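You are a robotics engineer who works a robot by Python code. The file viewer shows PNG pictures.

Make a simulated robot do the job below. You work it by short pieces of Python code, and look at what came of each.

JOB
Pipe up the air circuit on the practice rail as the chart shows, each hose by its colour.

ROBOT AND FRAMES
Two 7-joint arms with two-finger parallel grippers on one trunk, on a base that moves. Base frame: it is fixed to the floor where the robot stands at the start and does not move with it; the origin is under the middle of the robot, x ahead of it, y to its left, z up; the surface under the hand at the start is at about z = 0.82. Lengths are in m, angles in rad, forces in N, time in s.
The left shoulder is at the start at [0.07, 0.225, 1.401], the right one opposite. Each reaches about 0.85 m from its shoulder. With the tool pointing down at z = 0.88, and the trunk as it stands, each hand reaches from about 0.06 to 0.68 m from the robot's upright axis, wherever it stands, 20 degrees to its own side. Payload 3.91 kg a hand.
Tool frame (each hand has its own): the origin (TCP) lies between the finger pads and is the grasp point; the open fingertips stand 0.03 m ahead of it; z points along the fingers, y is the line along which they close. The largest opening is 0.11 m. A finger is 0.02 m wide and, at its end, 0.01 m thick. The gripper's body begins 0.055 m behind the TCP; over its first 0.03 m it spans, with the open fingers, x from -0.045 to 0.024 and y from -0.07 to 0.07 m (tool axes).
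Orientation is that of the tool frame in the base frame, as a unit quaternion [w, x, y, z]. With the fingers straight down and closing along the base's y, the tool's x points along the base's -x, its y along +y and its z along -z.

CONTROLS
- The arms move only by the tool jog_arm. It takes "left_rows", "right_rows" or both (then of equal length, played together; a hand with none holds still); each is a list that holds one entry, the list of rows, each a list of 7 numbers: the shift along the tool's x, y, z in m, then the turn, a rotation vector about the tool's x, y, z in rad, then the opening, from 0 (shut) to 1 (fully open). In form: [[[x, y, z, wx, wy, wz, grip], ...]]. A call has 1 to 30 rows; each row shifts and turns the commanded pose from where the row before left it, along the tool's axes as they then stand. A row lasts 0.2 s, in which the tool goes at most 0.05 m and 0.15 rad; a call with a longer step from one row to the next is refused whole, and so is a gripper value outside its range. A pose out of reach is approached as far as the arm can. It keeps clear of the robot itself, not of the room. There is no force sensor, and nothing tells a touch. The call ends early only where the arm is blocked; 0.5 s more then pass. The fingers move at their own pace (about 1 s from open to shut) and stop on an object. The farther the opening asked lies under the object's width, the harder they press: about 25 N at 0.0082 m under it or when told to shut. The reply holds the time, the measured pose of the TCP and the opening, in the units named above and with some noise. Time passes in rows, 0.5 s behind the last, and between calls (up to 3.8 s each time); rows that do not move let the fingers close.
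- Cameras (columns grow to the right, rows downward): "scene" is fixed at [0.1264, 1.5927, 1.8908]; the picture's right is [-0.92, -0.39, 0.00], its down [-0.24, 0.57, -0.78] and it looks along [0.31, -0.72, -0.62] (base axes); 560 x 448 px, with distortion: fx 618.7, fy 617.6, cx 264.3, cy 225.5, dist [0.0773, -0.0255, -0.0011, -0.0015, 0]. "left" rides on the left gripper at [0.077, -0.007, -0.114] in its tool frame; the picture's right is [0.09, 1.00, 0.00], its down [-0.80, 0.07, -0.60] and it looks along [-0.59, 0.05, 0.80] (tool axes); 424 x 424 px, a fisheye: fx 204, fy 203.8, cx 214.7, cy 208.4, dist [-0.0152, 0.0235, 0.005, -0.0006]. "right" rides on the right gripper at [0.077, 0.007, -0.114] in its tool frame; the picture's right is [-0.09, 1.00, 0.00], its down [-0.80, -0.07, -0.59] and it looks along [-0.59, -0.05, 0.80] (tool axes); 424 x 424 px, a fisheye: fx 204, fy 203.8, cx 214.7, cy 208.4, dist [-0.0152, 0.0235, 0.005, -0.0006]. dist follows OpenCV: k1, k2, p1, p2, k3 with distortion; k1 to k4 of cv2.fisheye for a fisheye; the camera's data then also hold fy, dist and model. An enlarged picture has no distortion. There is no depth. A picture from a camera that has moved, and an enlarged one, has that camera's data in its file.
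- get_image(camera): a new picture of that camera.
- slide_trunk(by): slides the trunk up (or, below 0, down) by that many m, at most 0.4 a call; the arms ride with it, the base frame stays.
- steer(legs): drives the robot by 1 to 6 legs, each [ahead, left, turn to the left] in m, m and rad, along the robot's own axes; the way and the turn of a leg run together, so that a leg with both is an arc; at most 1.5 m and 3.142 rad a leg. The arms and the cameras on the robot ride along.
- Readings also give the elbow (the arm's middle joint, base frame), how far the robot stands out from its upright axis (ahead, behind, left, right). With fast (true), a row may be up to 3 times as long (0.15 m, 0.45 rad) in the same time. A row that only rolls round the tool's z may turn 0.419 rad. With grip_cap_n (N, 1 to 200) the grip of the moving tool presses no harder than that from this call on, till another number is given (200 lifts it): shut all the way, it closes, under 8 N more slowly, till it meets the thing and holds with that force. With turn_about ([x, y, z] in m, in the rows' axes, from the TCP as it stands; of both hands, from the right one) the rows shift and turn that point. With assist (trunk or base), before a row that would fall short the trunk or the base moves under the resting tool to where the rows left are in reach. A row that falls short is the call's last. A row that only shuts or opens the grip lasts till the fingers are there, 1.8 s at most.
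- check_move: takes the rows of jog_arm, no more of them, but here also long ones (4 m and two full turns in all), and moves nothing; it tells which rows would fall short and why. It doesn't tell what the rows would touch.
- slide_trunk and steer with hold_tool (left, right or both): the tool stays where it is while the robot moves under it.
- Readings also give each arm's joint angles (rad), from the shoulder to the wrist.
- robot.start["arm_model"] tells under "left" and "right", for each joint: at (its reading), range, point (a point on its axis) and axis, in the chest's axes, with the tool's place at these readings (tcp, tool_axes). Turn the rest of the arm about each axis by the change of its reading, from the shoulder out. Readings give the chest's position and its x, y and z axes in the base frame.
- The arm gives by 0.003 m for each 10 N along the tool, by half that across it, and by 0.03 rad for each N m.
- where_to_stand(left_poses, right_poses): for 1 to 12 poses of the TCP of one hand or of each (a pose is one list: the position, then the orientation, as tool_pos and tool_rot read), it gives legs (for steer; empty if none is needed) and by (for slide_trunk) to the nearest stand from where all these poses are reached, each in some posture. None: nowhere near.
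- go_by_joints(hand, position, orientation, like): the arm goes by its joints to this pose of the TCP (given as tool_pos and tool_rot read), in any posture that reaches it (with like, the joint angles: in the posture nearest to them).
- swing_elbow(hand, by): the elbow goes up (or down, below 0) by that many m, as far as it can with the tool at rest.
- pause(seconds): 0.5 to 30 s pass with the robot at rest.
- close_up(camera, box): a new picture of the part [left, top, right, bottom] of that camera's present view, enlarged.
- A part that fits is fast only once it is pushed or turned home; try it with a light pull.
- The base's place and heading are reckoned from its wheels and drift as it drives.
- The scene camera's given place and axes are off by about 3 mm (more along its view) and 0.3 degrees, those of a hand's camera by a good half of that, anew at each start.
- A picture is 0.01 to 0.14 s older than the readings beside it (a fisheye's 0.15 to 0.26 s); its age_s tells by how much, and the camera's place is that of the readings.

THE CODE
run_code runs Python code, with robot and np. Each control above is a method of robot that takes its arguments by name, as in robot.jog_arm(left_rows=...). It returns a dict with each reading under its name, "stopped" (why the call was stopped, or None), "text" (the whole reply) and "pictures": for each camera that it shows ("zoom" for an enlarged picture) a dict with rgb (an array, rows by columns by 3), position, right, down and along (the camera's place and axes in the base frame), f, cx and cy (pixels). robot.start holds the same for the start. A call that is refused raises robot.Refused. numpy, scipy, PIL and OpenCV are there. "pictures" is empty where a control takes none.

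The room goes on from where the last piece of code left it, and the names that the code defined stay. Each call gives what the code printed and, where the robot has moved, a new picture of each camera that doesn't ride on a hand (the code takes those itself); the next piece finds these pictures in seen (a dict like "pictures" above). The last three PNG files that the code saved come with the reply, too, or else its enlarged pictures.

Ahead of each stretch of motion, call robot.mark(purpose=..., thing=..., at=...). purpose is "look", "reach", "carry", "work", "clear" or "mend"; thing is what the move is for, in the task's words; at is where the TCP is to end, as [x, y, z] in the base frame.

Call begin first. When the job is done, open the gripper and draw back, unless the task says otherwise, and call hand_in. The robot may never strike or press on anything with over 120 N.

Request:
begin()

```text
The code runs in /workdir/runs/start0.
time_s: 0.0
left_tool_pos: [0.4338, 0.3859, 1.0866]
left_tool_rot: [-0.002, 0.0, 1.0, -0.001]
left_finger_gap: 0.11
left_joint angles: [-0.737, 2.22, 0.232, 1.878, -0.859, 0.272, 2.3]
left_elbow: [0.2077, 0.462, 1.5229]
right_tool_pos: [0.4413, -0.0417, 0.9636]
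right_tool_rot: [-0.001, 0.0, 1.0, -0.002]
right_finger_gap: 0.11
right_joint angles: [0.113, -0.03, -0.503, 1.655, 0.147, -1.768, 0.36]
right_elbow: [0.1215, -0.207, 1.1036]
trunk travel left (down, up): [-0.896, 0.044]
robot x, y, heading: [-0.0005, 0.0014, -0.001]
stands out: [0.489, 0.265, 0.543, 0.284]
chest position: [0.0042, 0.0018, 1.4009]
chest axes: [[1.0, 0.0, -0.0034], [0.0, 1.0, -0.0017], [0.0034, 0.0017, 1.0]]
at 0 s; pictures: scene
```

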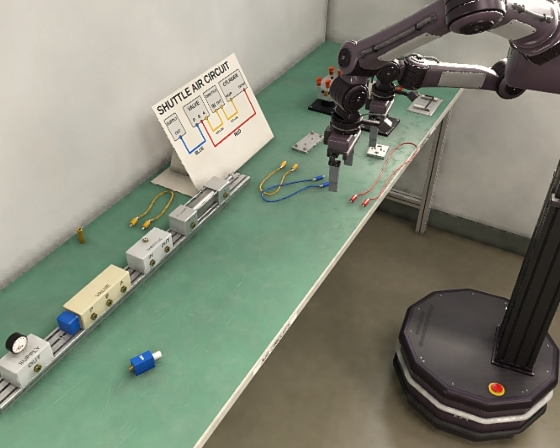

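```python
from PIL import Image
import cv2, json
print(robot.start.keys())
print(robot.start['text'] if 'text' in robot.start else '')
print(robot.start['arm_model'])
def save(p,name,scale=1):
    im=Image.fromarray(p['rgb'])
    if scale!=1: im=im.resize((int(im.width*scale),int(im.height*scale)),Image.LANCZOS)
    im.save(name)
z=robot.close_up(camera='scene',box=[145,45,285,185])
print(z['text']); print({k:v for k,v in z['pictures']['zoom'].items() if k!='rgb'}, z['pictures']['zoom']['rgb'].shape)
save(z['pictures']['zoom'],'chart.png')
L=robot.get_image(camera='left'); R=robot.get_image(camera='right')
print({k:v for k,v in L['pictures']['left'].items() if k!='rgb'})
save(L['pictures']['left'],'L.png',2); save(R['pictures']['right'],'R.png',2)
```

```text
dict_keys(['stopped', 'text', 'time_s', 'left_tool_pos', 'left_tool_rot', 'left_finger_gap', 'left_joint angles', 'left_elbow', 'right_tool_pos', 'right_tool_rot', 'right_finger_gap', 'right_joint angles', 'right_elbow', 'trunk travel left (down, up)', 'robot x, y, heading', 'stands out', 'chest position', 'chest axes', 'pictures', 'arm_model'])
time_s: 0.0
left_tool_pos: [0.4338, 0.3859, 1.0866]
left_tool_rot: [-0.002, 0.0, 1.0, -0.001]
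left_finger_gap: 0.11
left_joint angles: [-0.737, 2.22, 0.232, 1.878, -0.859, 0.272, 2.3]
left_elbow: [0.2077, 0.462, 1.5229]
right_tool_pos: [0.4413, -0.0417, 0.9636]
right_tool_rot: [-0.001, 0.0, 1.0, -0.002]
right_finger_gap: 0.11
right_joint angles: [0.113, -0.03, -0.503, 1.655, 0.147, -1.768, 0.36]
right_elbow: [0.1215, -0.207, 1.1036]
trunk travel left (down, up): [-0.896, 0.044]
robot x, y, heading: [-0.0005, 0.0014, -0.001]
stands out: [0.489, 0.265, 0.543, 0.284]
chest position: [0.0042, 0.0018, 1.4009]
chest axes: [[1.0, 0.0, -0.0034], [0.0, 1.0, -0.0017], [0.0034, 0.0017, 1.0]]
{'left': {'at': [-0.73601, 2.21971, 0.23283, 1.87763, -0.85853, 0.27227, 2.30122], 'range': [[-1.15192, 2.96706], [-0.40143, 2.56563], [-2.56563, 2.56563], [0.03491, 2.51327], [-1.46608, 1.46608], [-2.00713, 2.00713], [-3.00197, 3.00197]], 'point': [[0.0653, 0.1526, 0.0007], [0.0653, 0.2226, 0.0008], [0.1016, 0.2943, 0.0414], [0.2034, 0.4587, 0.1257], [0.4114, 0.3669, -0.0473], [0.4253, 0.3821, -0.1195], [0.4256, 0.3822, -0.1745]], 'axis': [[0.0, -1.0, -0.0017], [0.7435, 0.0011, -0.6688], [-0.4042, -0.7959, -0.4507], [-0.347, 0.5893, -0.7296], [-0.6409, -0.7169, -0.2743], [-0.745, 0.667, -0.0026], [-0.0056, -0.0024, 1.0]], 'slides': [False, False, False, False, False, False, False], 'tcp': [0.4263, 0.3825, -0.3095], 'tool_axes': [[-1.0, -0.0002, -0.0056], [-0.0002, 1.0, 0.0024], [0.0056, 0.0024, -1.0]]}, 'right': {'at': [0.11292, -0.02915, -0.50283, 1.65492, 0.14608, -1.76749, 0.35954], 'range': [[-1.15192, 2.96706], [-0.40143, 2.56563], [-2.56563, 2.56563], [0.03491, 2.51327], [-1.46608, 1.46608], [-2.00713, 2.00713], [-3.00197, 3.00197]], 'point': [[0.0653, -0.1574, 0.0002], [0.0653, -0.2274, 0.0], [0.0757, -0.2246, -0.0893], [0.1174, -0.2085, -0.2955], [0.3651, -0.071, -0.2582], [0.4339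, -0.0452, -0.2431], [0.4342, -0.0451, -0.2981]], 'axis': [[0.0, -1.0, -0.0017], [-0.9932, 0.0002, -0.116], [0.116, 0.0308, -0.9928], [0.4816, -0.8759, 0.0291], [0.1885, 0.0712, -0.9795], [0.3519, -0.936, -0.0003], [0.0057, 0.0024, -1.0]], 'slides': [False, False, False, False, False, False, False], 'tcp': [0.435, -0.0447, -0.4331], 'tool_axes': [[-1.0, 0.0, -0.0057], [0.0, 1.0, 0.0024], [0.0057, 0.0024, -1.0]]}}
3.20 times; it has an f, cx and cy of its own
{'position': array([0.1264, 1.5927, 1.8908]), 'right': array([-0.9201, -0.3918,  0.    ]), 'down': array([-0.2443,  0.5737, -0.7818]), 'along': array([ 0.3063, -0.7193, -0.6235]), 'f': 1980.4, 'cx': 436.9, 'cy': 574.5, 'age_s': 0.09} (445, 560, 3)
{'position': array([0.3558, 0.3792, 1.2012]), 'right': array([-0.0875,  0.9962, -0.002 ]), 'down': array([0.8015, 0.0716, 0.5936]), 'along': array([ 0.5915,  0.0503, -0.8047]), 'f': 204.0, 'cx': 214.7, 'cy': 208.4, 'fy': 203.8, 'dist': array([-0.0152,  0.0235,  0.005 , -0.0006]), 'model': 'fisheye', 'age_s': 0.228}
at 0 s; pictures: chart.png, L.png, R.png
```

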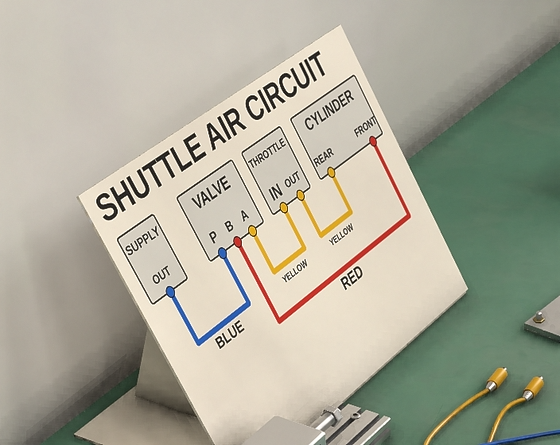

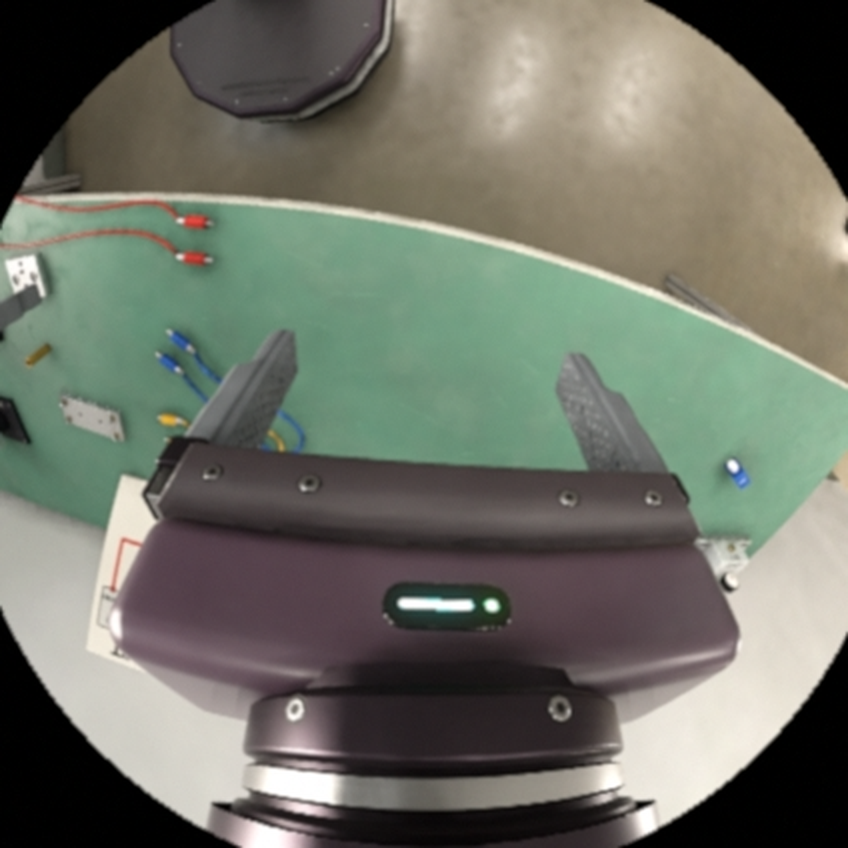

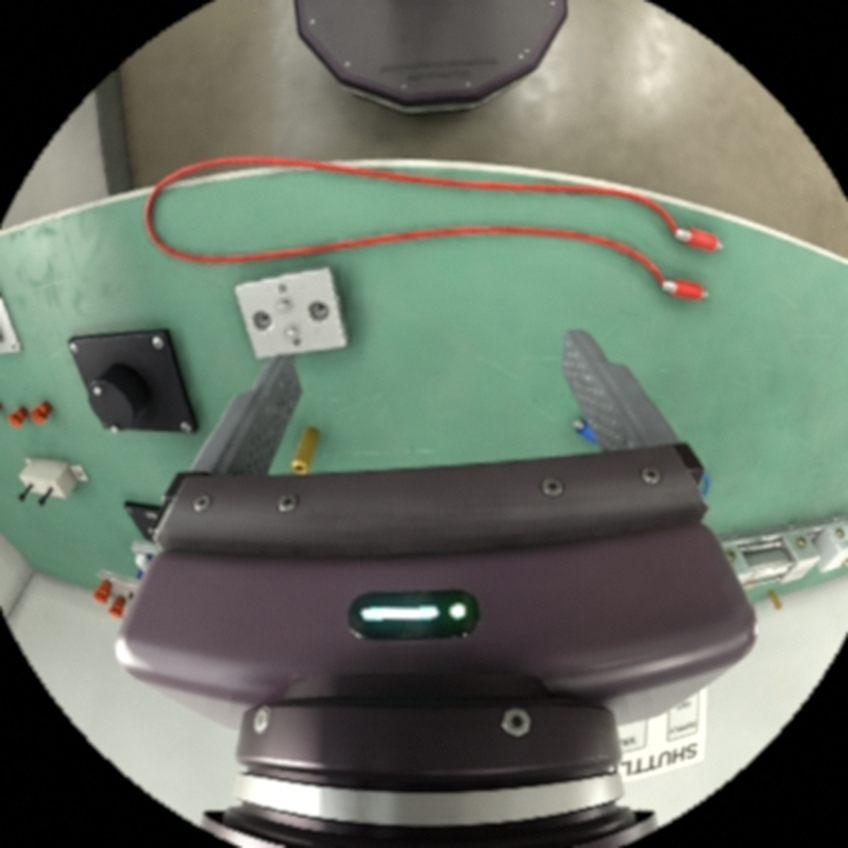

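```python
Z={}
for n,b in dict(sup=[0,315,90,405],valve=[50,255,140,345],thr=[115,195,205,285]).items():
    z=robot.close_up(camera='scene',box=b)['pictures']['zoom']; Z[n]=z
    save(z,n+'.png',1.6); print(z['f'],z['cx'],z['cy'],z['rgb'].shape)
```

```text
3081.9 1356.4 -440.5 (445, 560, 3)
3070.5 1112.7 -145.5 (445, 560, 3)
3061.9 793.8 150.7 (445, 560, 3)
at 0 s; pictures: sup.png, valve.png, thr.png
```

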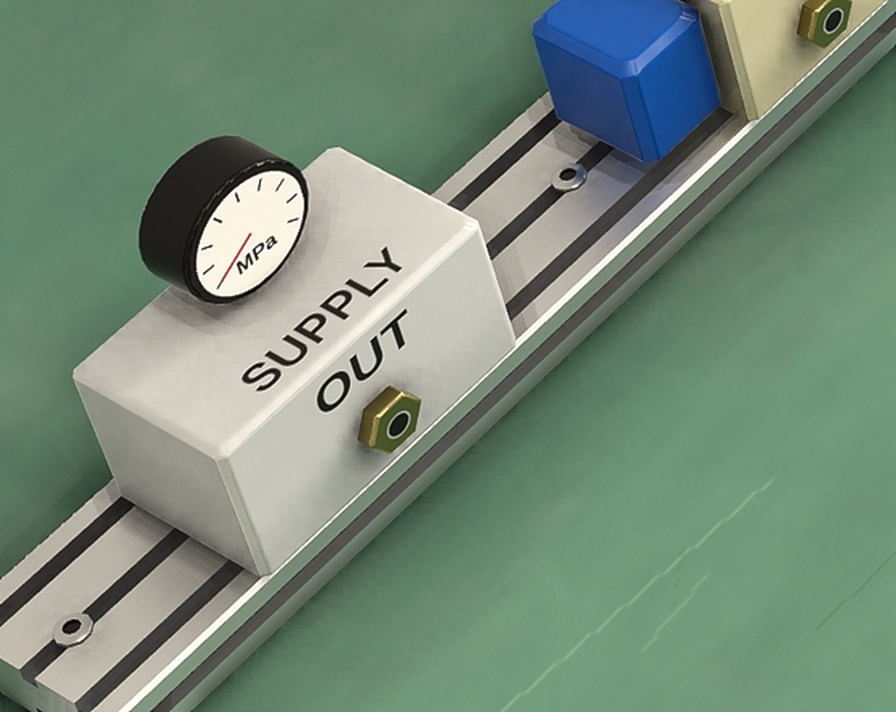

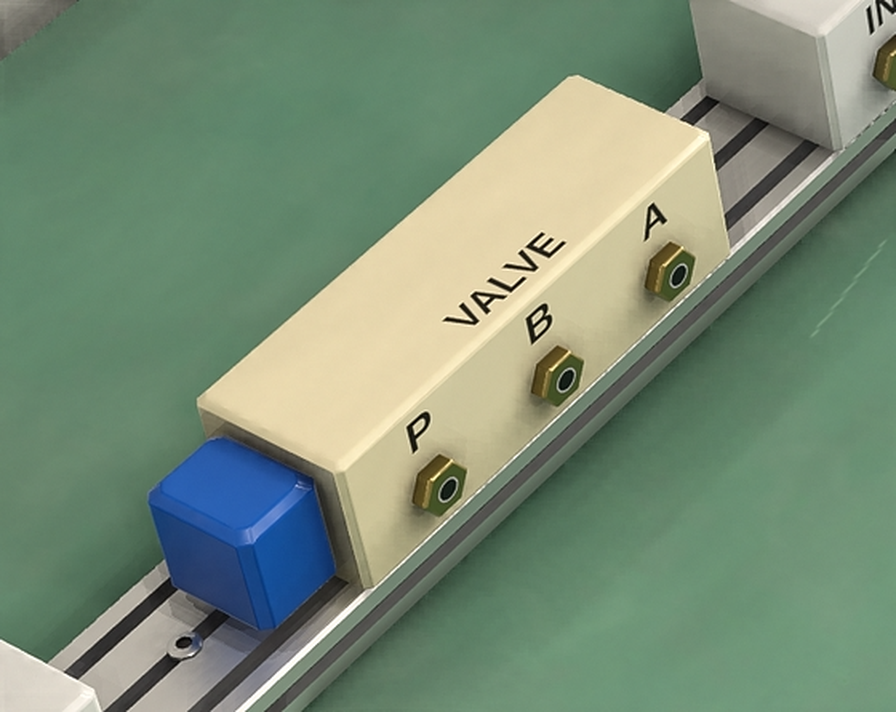

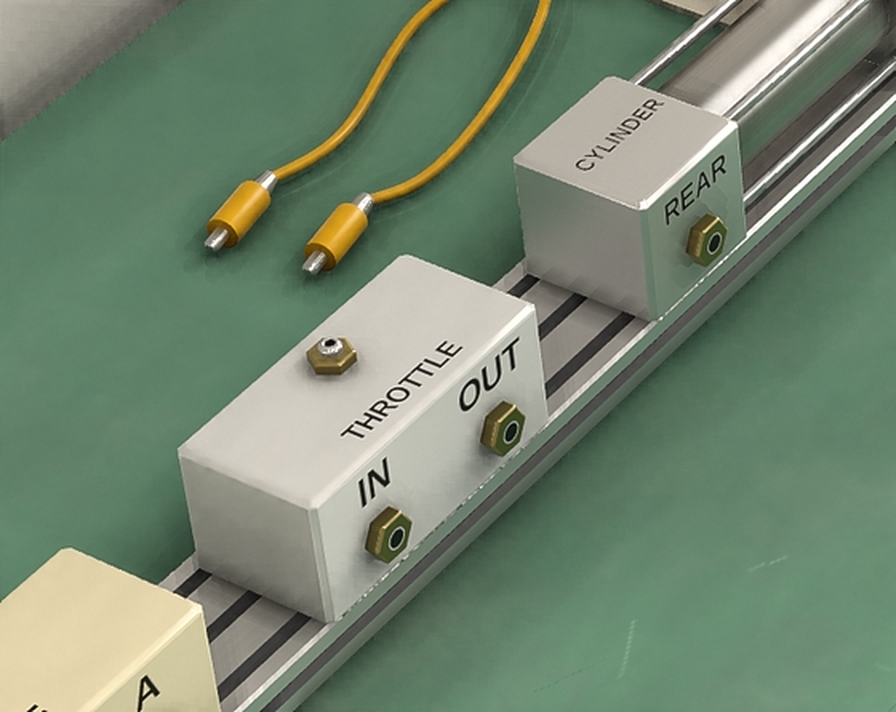

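```python
for n,b in dict(cyl=[160,160,255,245],yb=[250,145,340,215],y2=[110,175,200,245]).items():
    z=robot.close_up(camera='scene',box=b)['pictures']['zoom']; Z[n]=z
    save(z,n+'.png',1.6); print(z['f'],z['cx'],z['cy'],z['rgb'].shape)
```

```text
3239.6 576.5 343.2 (445, 560, 3)
3852.8 89.1 505.7 (445, 560, 3)
3881.7 962.3 319.8 (445, 560, 3)
at 0 s; pictures: cyl.png, yb.png, y2.png
```

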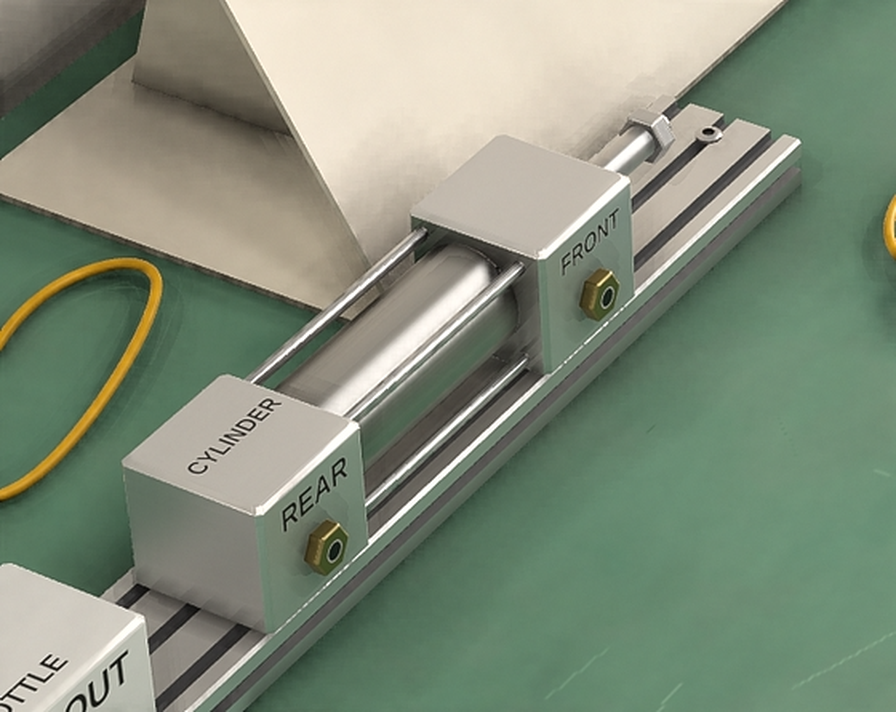

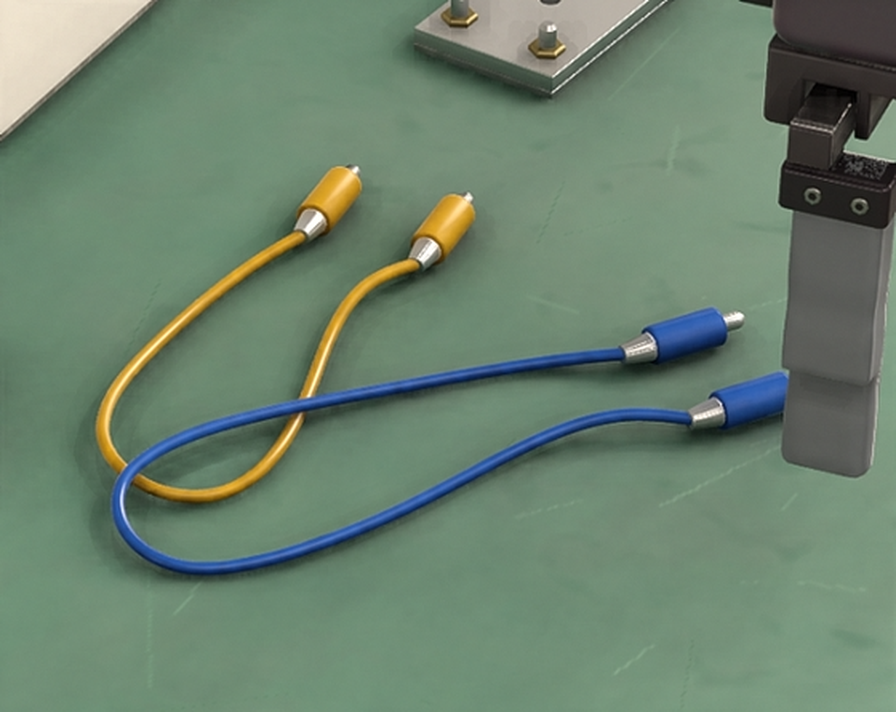

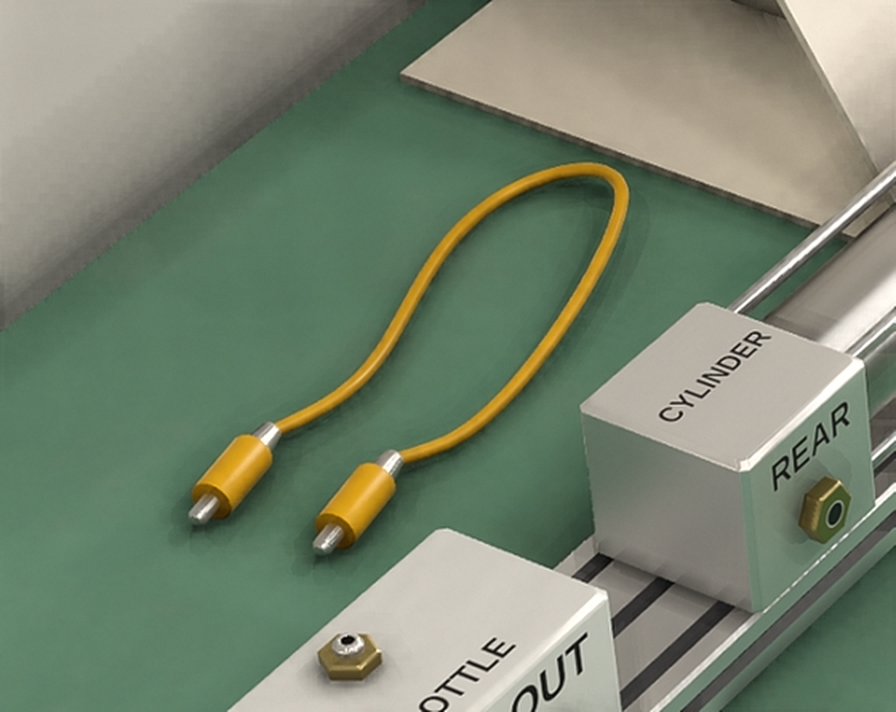

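```python
from scipy.spatial.transform import Rotation as Rot
from scipy.optimize import least_squares
np.set_printoptions(precision=4,suppress=True,linewidth=160)
def camR(p):
    M=np.stack([p['right'],p['down'],p['along']],1).astype(float)
    U,_,Vt=np.linalg.svd(M); return U@Vt
def ray(p,u,v):
    K=np.array([[p['f'],0,p['cx']],[0,p.get('fy',p['f']),p['cy']],[0,0,1.]])
    pt=np.array([[[u,v]]],float)
    if p.get('model')=='fisheye':
        x=(u-p['cx'])/p['f']; y=(v-p['cy'])/p['fy']; td=np.hypot(x,y); k=p['dist']; t=td
        for _ in range(30):
            t-= (t*(1+k[0]*t**2+k[1]*t**4+k[2]*t**6+k[3]*t**8)-td)/(1+3*k[0]*t**2+5*k[1]*t**4+7*k[2]*t**6+9*k[3]*t**8)
        d=np.array([np.sin(t)*x/td,np.sin(t)*y/td,np.cos(t)])
    elif 'dist' in p:
        q=cv2.undistortPoints(pt,K,np.array(p['dist'],float))[0,0]; d=np.array([q[0],q[1],1])
    else:
        d=np.array([(u-p['cx'])/p['f'],(v-p['cy'])/p.get('fy',p['f']),1])
    d=camR(p)@d
    return np.array(p['position'],float),d/np.linalg.norm(d)
def proj(p,P):
    c=camR(p).T@(np.array(P,float)-p['position'])
    if p.get('model')=='fisheye':
        r=np.hypot(c[0],c[1]); t=np.arctan2(r,c[2]); k=p['dist']
        td=t*(1+k[0]*t**2+k[1]*t**4+k[2]*t**6+k[3]*t**8)
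        return np.array([p['cx']+p['f']*td*c[0]/r,p['cy']+p['fy']*td*c[1]/r])
    x,y=c[0]/c[2],c[1]/c[2]
    if 'dist' in p:
        k=p['dist']; r2=x*x+y*y; s=1+k[0]*r2+k[1]*r2*r2+k[4]*r2**3
        x,y=x*s+2*k[2]*x*y+k[3]*(r2+2*x*x), y*s+k[2]*(r2+2*y*y)+2*k[3]*x*y
    return np.array([p['cx']+p['f']*x,p['cy']+p.get('fy',p['f'])*y])
def onplane(p,u,v,val,ax=2):
    o,d=ray(p,u,v); return o+d*(val-o[ax])/d[ax]
def tri(rays):
    A=np.zeros((3,3));b=np.zeros(3)
    for o,d in rays:
        M=np.eye(3)-np.outer(d,d);A+=M;b+=M@o
    P=np.linalg.solve(A,b)
    return P,[float(np.linalg.norm(np.cross(P-o,d))) for o,d in rays]
def S(u,v,s=1.6): return ((u+.5)/s-.5,(v+.5)/s-.5)
sc0=robot.start['pictures']['scene']; L0=L['pictures']['left']; R0=R['pictures']['right']
print({k:v for k,v in sc0.items() if k!='rgb'})
for n,(cam,b) in dict(redR=('right',[310,90,380,160]),redL=('left',[65,85,135,155]),bluL=('left',[60,150,140,230])).items():
    z=robot.close_up(camera=cam,box=b)['pictures']['zoom']; Z[n]=z
    save(z,n+'.png',1.6); print({k:v for k,v in z.items() if k!='rgb'},z['rgb'].shape)
```

```text
{'position': array([0.1264, 1.5927, 1.8908]), 'right': array([-0.9201, -0.3918,  0.    ]), 'down': array([-0.2443,  0.5737, -0.7818]), 'along': array([ 0.3063, -0.7193, -0.6235]), 'f': 618.7, 'cx': 264.3, 'cy': 225.5, 'fy': 617.6, 'dist': array([ 0.0773, -0.0255, -0.0011, -0.0015,  0.    ]), 'model': 'radial', 'age_s': 0.09}
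{'position': array([ 0.3659, -0.0345,  1.08  ]), 'right': array([ 0.0884,  0.9961, -0.0015]), 'down': array([ 0.8015, -0.0702,  0.5938]), 'along': array([ 0.5913, -0.0536, -0.8046]), 'f': 597.0, 'cx': -308.6, 'cy': 552.6, 'age_s': 0.243} (424, 424, 3)
{'position': array([0.3558, 0.3792, 1.2012]), 'right': array([-0.0875,  0.9962, -0.002 ]), 'down': array([0.8015, 0.0716, 0.5936]), 'along': array([ 0.5915,  0.0503, -0.8047]), 'f': 661.6, 'cx': 703.8, 'cy': 596.2, 'age_s': 0.228} (424, 424, 3)
{'position': array([0.3558, 0.3792, 1.2012]), 'right': array([-0.0875,  0.9962, -0.002 ]), 'down': array([0.8015, 0.0716, 0.5936]), 'along': array([ 0.5915,  0.0503, -0.8047]), 'f': 711.4, 'cx': 698.0, 'cy': 296.4, 'age_s': 0.228} (424, 424, 3)
at 0 s; pictures: redR.png, redL.png, bluL.png
```

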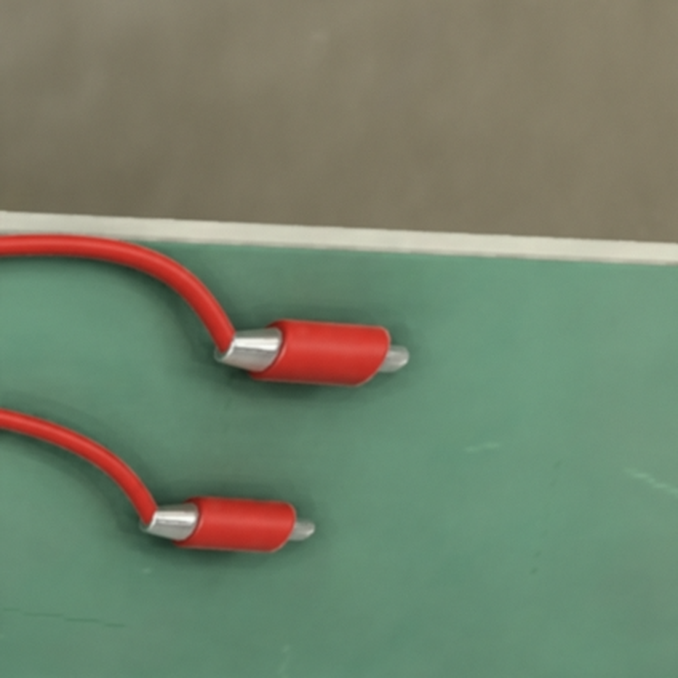

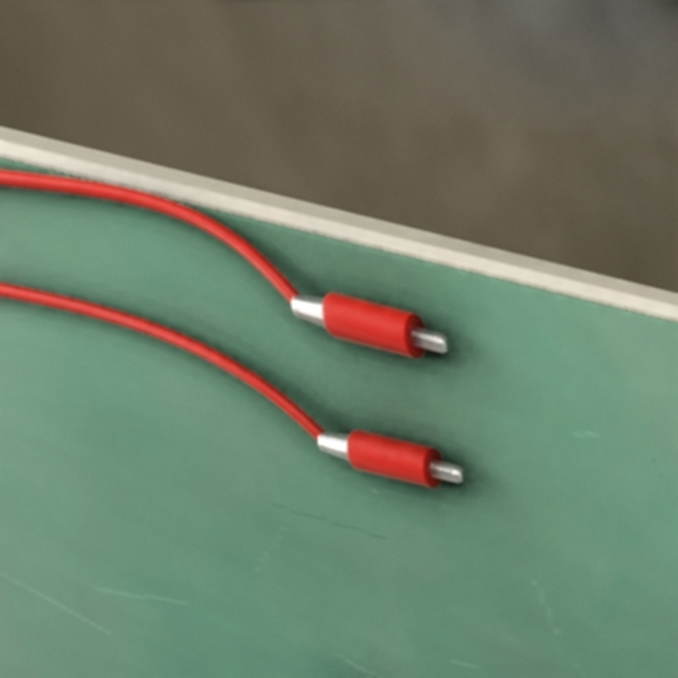

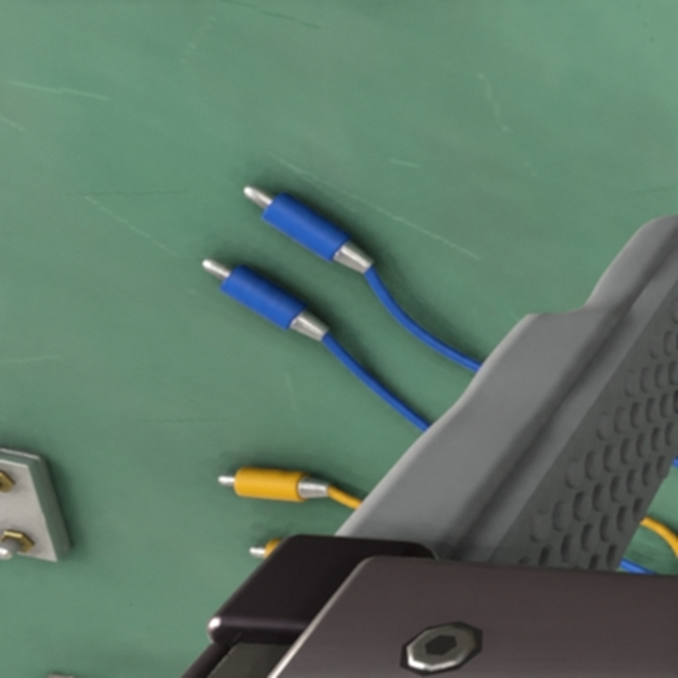

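```python
def rz(n,u,v): return ray(Z[n],*S(u,v))
print('red1 tip',tri([rz('redR',404,356),rz('redL',445,345)]))
print('red1 tail',tri([rz('redR',224,352),rz('redL',295,306)]))
print('red2 tip',tri([rz('redR',311,529),rz('redL',461,474)]))
print('red2 tail',tri([rz('redR',148,522),rz('redL',320,442)]))
print('blue1 tip',tri([rz('bluL',205,263),rz('yb',742,318)]))
print('blue1 tail',tri([rz('bluL',324,334),rz('yb',623,353)]))
print('blue2 tail',tri([rz('bluL',369,266),rz('yb',691,418)]))
print('y tail',tri([rz('bluL',328,490),rz('yb',418,264)]))
for n,u,v in [('sup',398,424),('valve',448,488),('valve',566,379),('valve',678,274),('thr',397,538),('thr',511,432),('thr',715,243),('cyl',335,551),('cyl',608,297)]:
    print(n,[onplane(Z[n],*S(u,v),h) for h in (0.85,0.86,0.87)])
print('rail bottom corner',onplane(Z['cyl'],*S(800,183),0.82))
print('y2',[onplane(Z['y2'],*S(u,v),0.828) for u,v in [(196,518),(276,429),(320,548),(398,457),(600,168)]])
print('yb',[onplane(Z['yb'],*S(u,v),0.828) for u,v in [(355,167),(303,234),(470,195),(418,264),(110,450),(200,495),(742,318),(623,353),(120,500),(200,568)]])
z=robot.close_up(camera='right',box=[350,245,424,319])['pictures']['zoom']; Z['railR']=z; save(z,'a.png',2)
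z=robot.close_up(camera='left',box=[335,245,405,315])['pictures']['zoom']; Z['railL']=z; save(z,'b.png',2)
```

```text
red1 tip (array([0.4173, 0.1719, 0.8257]), [0.000341710249395005, 0.00034171024939479557])
red1 tail (array([0.4117, 0.1294, 0.8259]), [0.001361135483320536, 0.0013611354833206264])
red2 tip (array([0.4558, 0.1661, 0.8259]), [0.0009949574571574223, 0.0009949574571573837])
red2 tail (array([0.45  , 0.1234, 0.8263]), [0.0011794579954756816, 0.0011794579954757106])
blue1 tip (array([0.5771, 0.0537, 0.8131]), [0.0030985252064275183, 0.0030985252064274858])
blue1 tail (array([0.6037, 0.0892, 0.8148]), [0.003388605069840148, 0.0033886050698401114])
blue2 tail (array([0.5714, 0.1173, 0.8173]), [0.0037700688806527063, 0.003770068880652741])
y tail (array([0.6815, 0.0658, 0.8139]), [0.0022409565233620925, 0.0022409565233618358])
sup [array([0.8801, 1.0127, 0.85  ]), array([0.8729, 1.0183, 0.86  ]), array([0.8656, 1.0238, 0.87  ])]
valve [array([0.8596, 0.847 , 0.85  ]), array([0.8526, 0.8542, 0.86  ]), array([0.8455, 0.8613, 0.87  ])]
valve [array([0.8532, 0.7971, 0.85  ]), array([0.8462, 0.8047, 0.86  ]), array([0.8392, 0.8124, 0.87  ])]
valve [array([0.8472, 0.7469, 0.85  ]), array([0.8402, 0.755 , 0.86  ]), array([0.8333, 0.7631, 0.87  ])]
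thr [array([0.8331, 0.639 , 0.85  ]), array([0.8263, 0.6481, 0.86  ]), array([0.8196, 0.6573, 0.87  ])]
thr [array([0.8258, 0.58  , 0.85  ]), array([0.819 , 0.5898, 0.86  ]), array([0.8123, 0.5995, 0.87  ])]
thr [array([0.8114, 0.4669, 0.85  ]), array([0.8048, 0.4777, 0.86  ]), array([0.7982, 0.4886, 0.87  ])]
cyl [array([0.8114, 0.4669, 0.85  ]), array([0.8048, 0.4777, 0.86  ]), array([0.7983, 0.4885, 0.87  ])]
cyl [array([0.7914, 0.3066, 0.85  ]), array([0.785 , 0.3189, 0.86  ]), array([0.7786, 0.3313, 0.87  ])]
rail bottom corner [0.7772 0.1783 0.82  ]
y2 [array([0.9864, 0.5134, 0.828 ]), array([0.9876, 0.4707, 0.828 ]), array([0.9481, 0.5114, 0.828 ]), array([0.9497, 0.4683, 0.828 ]), array([0.9673, 0.3256, 0.828 ])]
yb [array([0.7148, 0.0387, 0.828 ]), array([0.7156, 0.0811, 0.828 ]), array([0.6754, 0.0397, 0.828 ]), array([0.6763, 0.0828, 0.828 ]), array([0.7249, 0.2123, 0.828 ]), array([0.6913, 0.223 , 0.828 ]), array([0.574 , 0.0718, 0.828 ]), array([0.6013, 0.104 , 0.828 ]), array([0.7121, 0.2346, 0.828 ]), array([0.6773, 0.2566, 0.828 ])]
at 0 s; pictures: a.png, b.png
```

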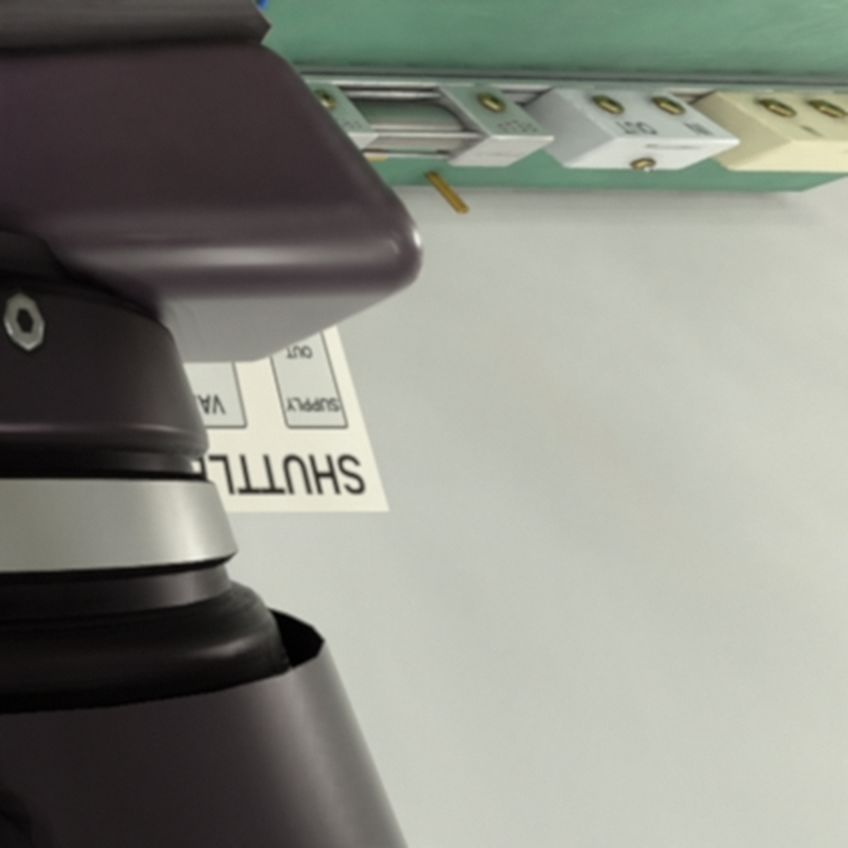

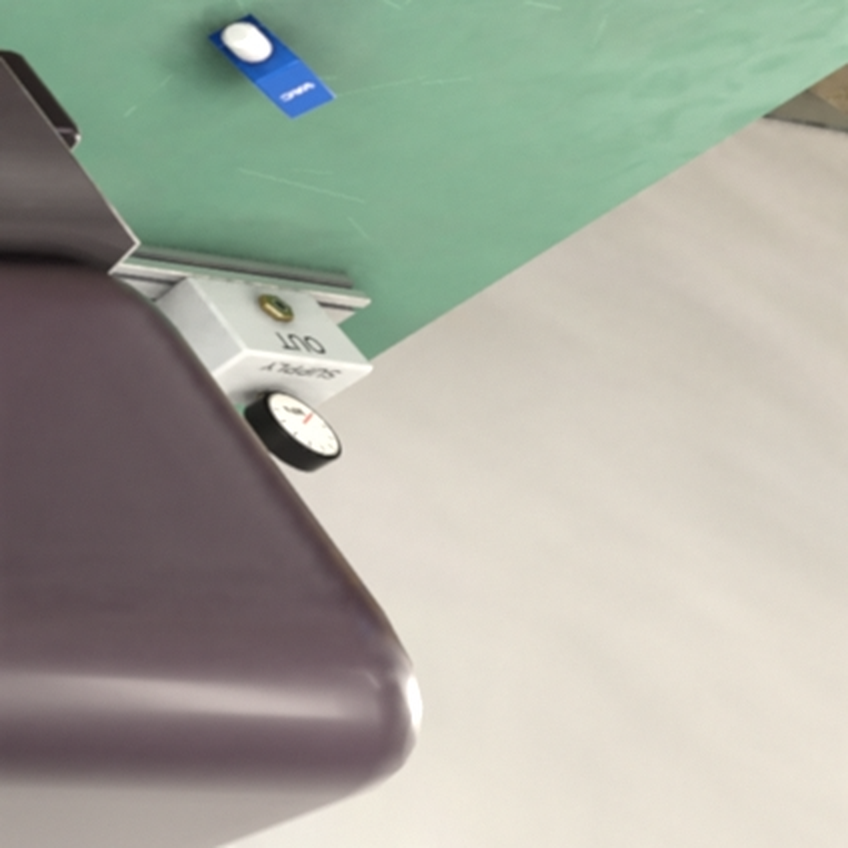

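```python
def projN(p,P):
    c=(np.asarray(P,float)-p['position'])@camR(p)
    if p.get('model')=='fisheye':
        r=np.hypot(c[...,0],c[...,1])+1e-12; t=np.arctan2(r,c[...,2]); k=p['dist']
        td=t*(1+k[0]*t**2+k[1]*t**4+k[2]*t**6+k[3]*t**8)
        return np.stack([p['cx']+p['f']*td*c[...,0]/r,p['cy']+p['fy']*td*c[...,1]/r],-1)
    x,y=c[...,0]/c[...,2],c[...,1]/c[...,2]
    if 'dist' in p:
        k=p['dist']; r2=x*x+y*y; s=1+k[0]*r2+k[1]*r2*r2+k[4]*r2**3
        x,y=x*s+2*k[2]*x*y+k[3]*(r2+2*x*x), y*s+k[2]*(r2+2*y*y)+2*k[3]*x*y
    return np.stack([p['cx']+p['f']*x,p['cy']+p.get('fy',p['f'])*y],-1)
def ortho(p,x0,x1,y0,y1,z,ppm=800,grid=0.1):
    xs=np.arange(x1,x0,-1/ppm); ys=np.arange(y1,y0,-1/ppm)
    X,Y=np.meshgrid(xs,ys,indexing='ij')
    uv=projN(p,np.stack([X,Y,np.full_like(X,z)],-1)).astype(np.float32)
    im=cv2.remap(p['rgb'],uv[...,0],uv[...,1],cv2.INTER_CUBIC)
    if grid:
        for g in np.arange(np.ceil(x0/grid)*grid,x1,grid):
            r=int(round((x1-g)*ppm)); im[min(r,im.shape[0]-1),::3]=255; cv2.putText(im,'%.2f'%g,(2,r-2),0,0.4,(255,255,0),1)
        for g in np.arange(np.ceil(y0/grid)*grid,y1,grid):
            c=int(round((y1-g)*ppm)); im[::3,min(c,im.shape[1]-1)]=255; cv2.putText(im,'%.2f'%g,(c+2,12),0,0.4,(255,255,0),1)
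    return im
Image.fromarray(ortho(sc0,0.2,1.2,-0.5,1.25,0.82,800)).save('a.png')
def r2(n,u,v,s=2): return ray(Z[n],*S(u,v,s))
print('sup',tri([rz('sup',398,424),r2('railL',280,305)]))
print('A',tri([rz('valve',678,274),r2('railR',778,106)]))
print('in',tri([rz('thr',397,538),r2('railR',672,103)]))
print('out',tri([rz('thr',511,432),r2('railR',611,103)]))
print('rear',tri([rz('thr',715,243),r2('railR',491,101)]))
print('front',tri([rz('cyl',608,297),r2('railR',325,97)]))
save(sc0,'b.png',2.2)
```

```text
sup (array([0.874 , 1.0168, 0.8555]), [0.001756927153918001, 0.0017569271539180315])
A (array([0.8397, 0.7544, 0.8574]), [0.0019353759814871325, 0.0019353759814873266])
in (array([0.8249, 0.6484, 0.8581]), [0.002348208115088722, 0.0023482081150886665])
out (array([0.8182, 0.5897, 0.8584]), [0.0017030364070535209, 0.0017030364070535233])
rear (array([0.8051, 0.4763, 0.8576]), [0.0011175694421262363, 0.0011175694421264534])
front (array([0.7846, 0.3183, 0.8581]), [0.0014995794194589047, 0.0014995794194587197])
at 0 s; pictures: a.png, b.png
```

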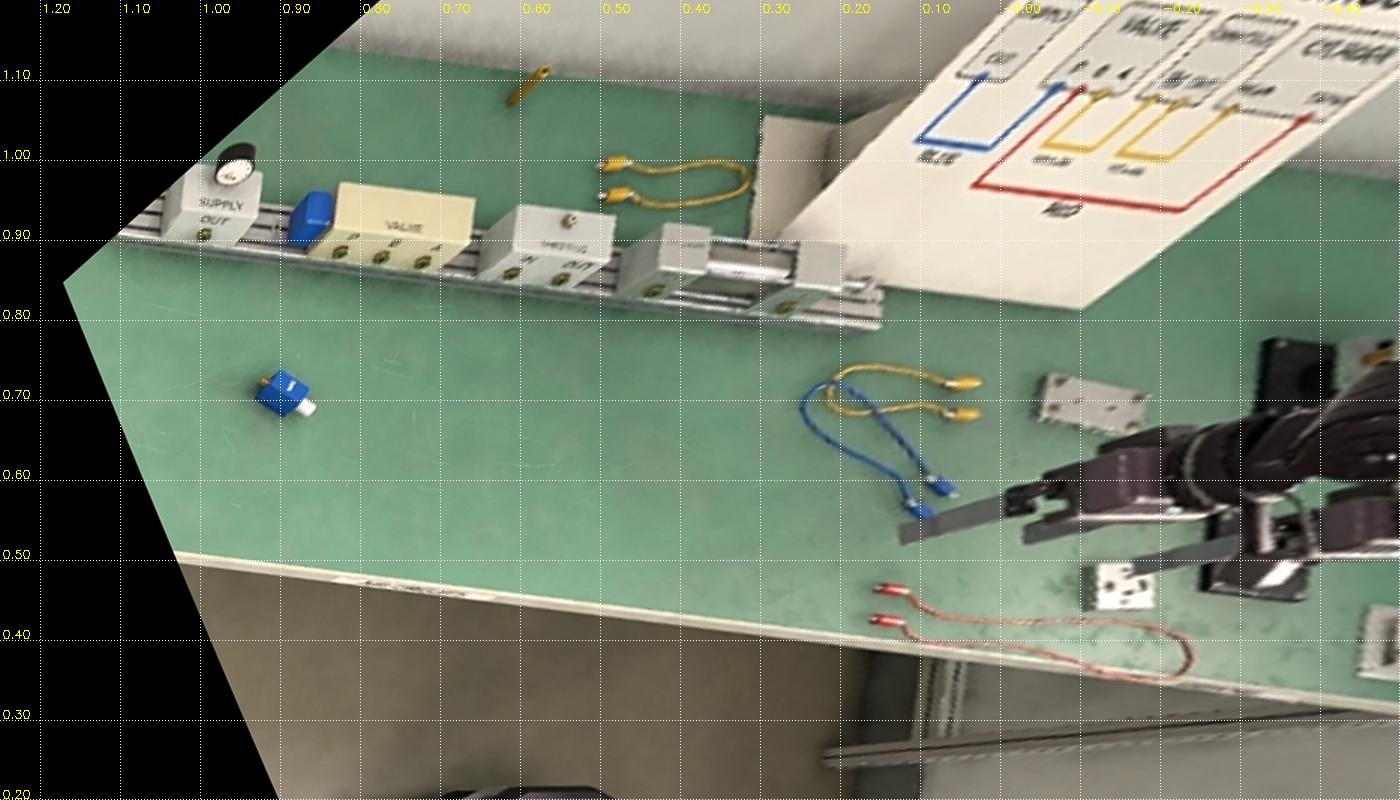

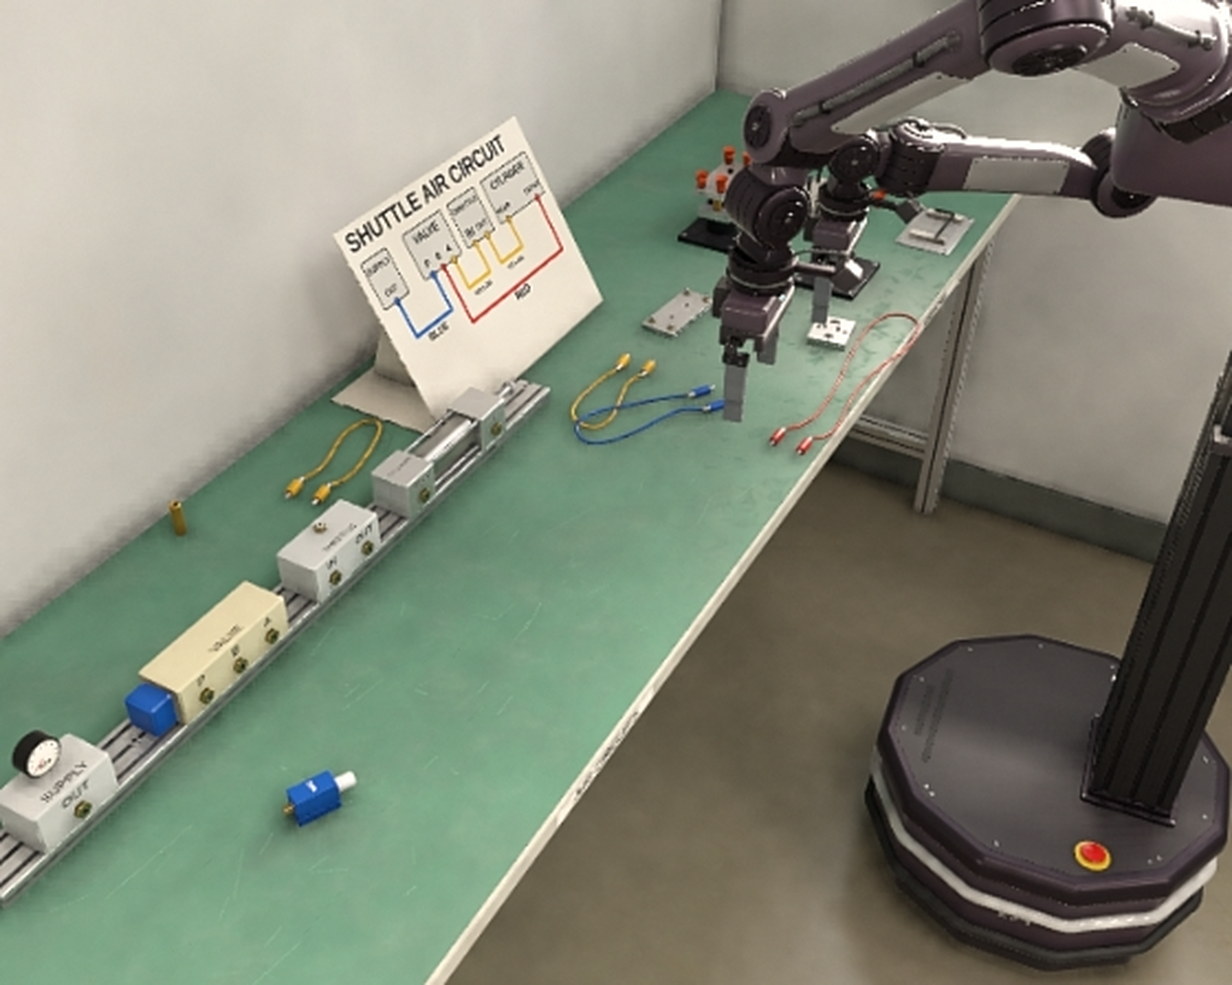

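```python
th=np.arctan2(-(0.874-0.7846),(1.0168-0.3183)); print(np.degrees(th))
nB=np.array([np.cos(th),np.sin(th),0]); tB=np.array([-np.sin(th),np.cos(th),0]); ez=np.array([0,0,1.])
RB=np.stack([nB,tB,ez],1)
def toB(P): return np.asarray(P)@RB
def frB(P): return RB@np.asarray(P,float)
def onU(p,u,v,U):
    o,d=ray(p,u,v); return toB(o+d*(U-o@nB)/(d@nB))
print('leg R',toB(onplane(sc0,421,232,0)), 'leg L',toB(onplane(L0,336,140,0)))
print('edge',toB(onplane(sc0,198,446,0.82)),toB(onplane(sc0,380,200,0.82)))
print('vac',toB(onplane(sc0,145,363,0.83)),toB(onplane(sc0,131,369,0.83)),toB(onplane(sc0,160,354,0.83)))
ports0={}
for nm,(n,u,v) in dict(SUP=('sup',398,424),P=('valve',448,488),B=('valve',566,379),A=('valve',678,274),IN=('thr',397,538),OUT=('thr',511,432),REAR=('cyl',335,551),FRONT=('cyl',608,297)).items():
    ports0[nm]=toB(onplane(Z[n],*S(u,v),0.858)); print(nm,ports0[nm])
U=0.745
print('supply top',onU(Z['sup'],*S(222,458),U),'bottom',onU(Z['sup'],*S(265,575),U))
print('valve top',onU(Z['valve'],*S(340,470),U),'bottom',onU(Z['valve'],*S(365,590),U))
print('thr top',onU(Z['thr'],*S(314,505),U),'bottom',onU(Z['thr'],*S(330,622),U))
print('cyl top',onU(Z['cyl'],*S(258,515),U),'bottom',onU(Z['cyl'],*S(268,632),U))
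print('gauge top',onU(Z['sup'],*S(275,163),U+0.025))
print('chart',toB(onplane(sc0,274,137,0.82)),toB(onplane(sc0,197,196,0.82)), onU(sc0,152,106,0.93), onU(sc0,234,54,0.93))
z=robot.close_up(camera='scene',box=[240,310,320,385])['pictures']['zoom']; save(z,'a.png',1.5)
z=robot.close_up(camera='scene',box=[110,330,185,390])['pictures']['zoom']; Z['vac']=z; save(z,'b.png',1.5)
z=robot.close_up(camera='scene',box=[340,130,430,215])['pictures']['zoom']; Z['redS']=z; save(z,'c.png',1.6)
g=robot.get_image(camera='scene'); print(g['text'], g.keys())
```

```text
-7.293550670641822
leg R [ 0.4441 -0.7878  0.    ] leg L [0.4361 1.2833 0.    ]
edge [0.3694 1.0835 0.82  ] [0.3706 0.1634 0.82  ]
vac [0.5765 0.9849 0.83  ] [0.592 1.012 0.83 ] [0.5641 0.9495 0.83  ]
SUP [0.7381 1.1199 0.858 ]
P [0.7388 0.9542 0.858 ]
B [0.7388 0.9043 0.858 ]
A [0.7392 0.8541 0.858 ]
IN [0.739  0.7462 0.858 ]
OUT [0.7391 0.6872 0.858 ]
REAR [0.7393 0.574  0.858 ]
FRONT [0.7397 0.4137 0.858 ]
supply top [0.745  1.1637 0.8877] bottom [0.745  1.1643 0.8408]
valve top [0.745  0.9834 0.8888] bottom [0.745  0.9856 0.8418]
thr top [0.745  0.7735 0.8901] bottom [0.745  0.7748 0.8422]
cyl top [0.745  0.6034 0.8903] bottom [0.745  0.6043 0.8436]
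gauge top [0.77   1.1094 0.9309]
chart [0.816  0.0066 0.82  ] [0.8435 0.4171 0.82  ] [0.93   0.4645 1.1113] [0.93   0.0615 1.1069]
taken dict_keys(['stopped', 'text', 'taken', 'pictures'])
at 0 s; pictures: a.png, b.png, c.png
```

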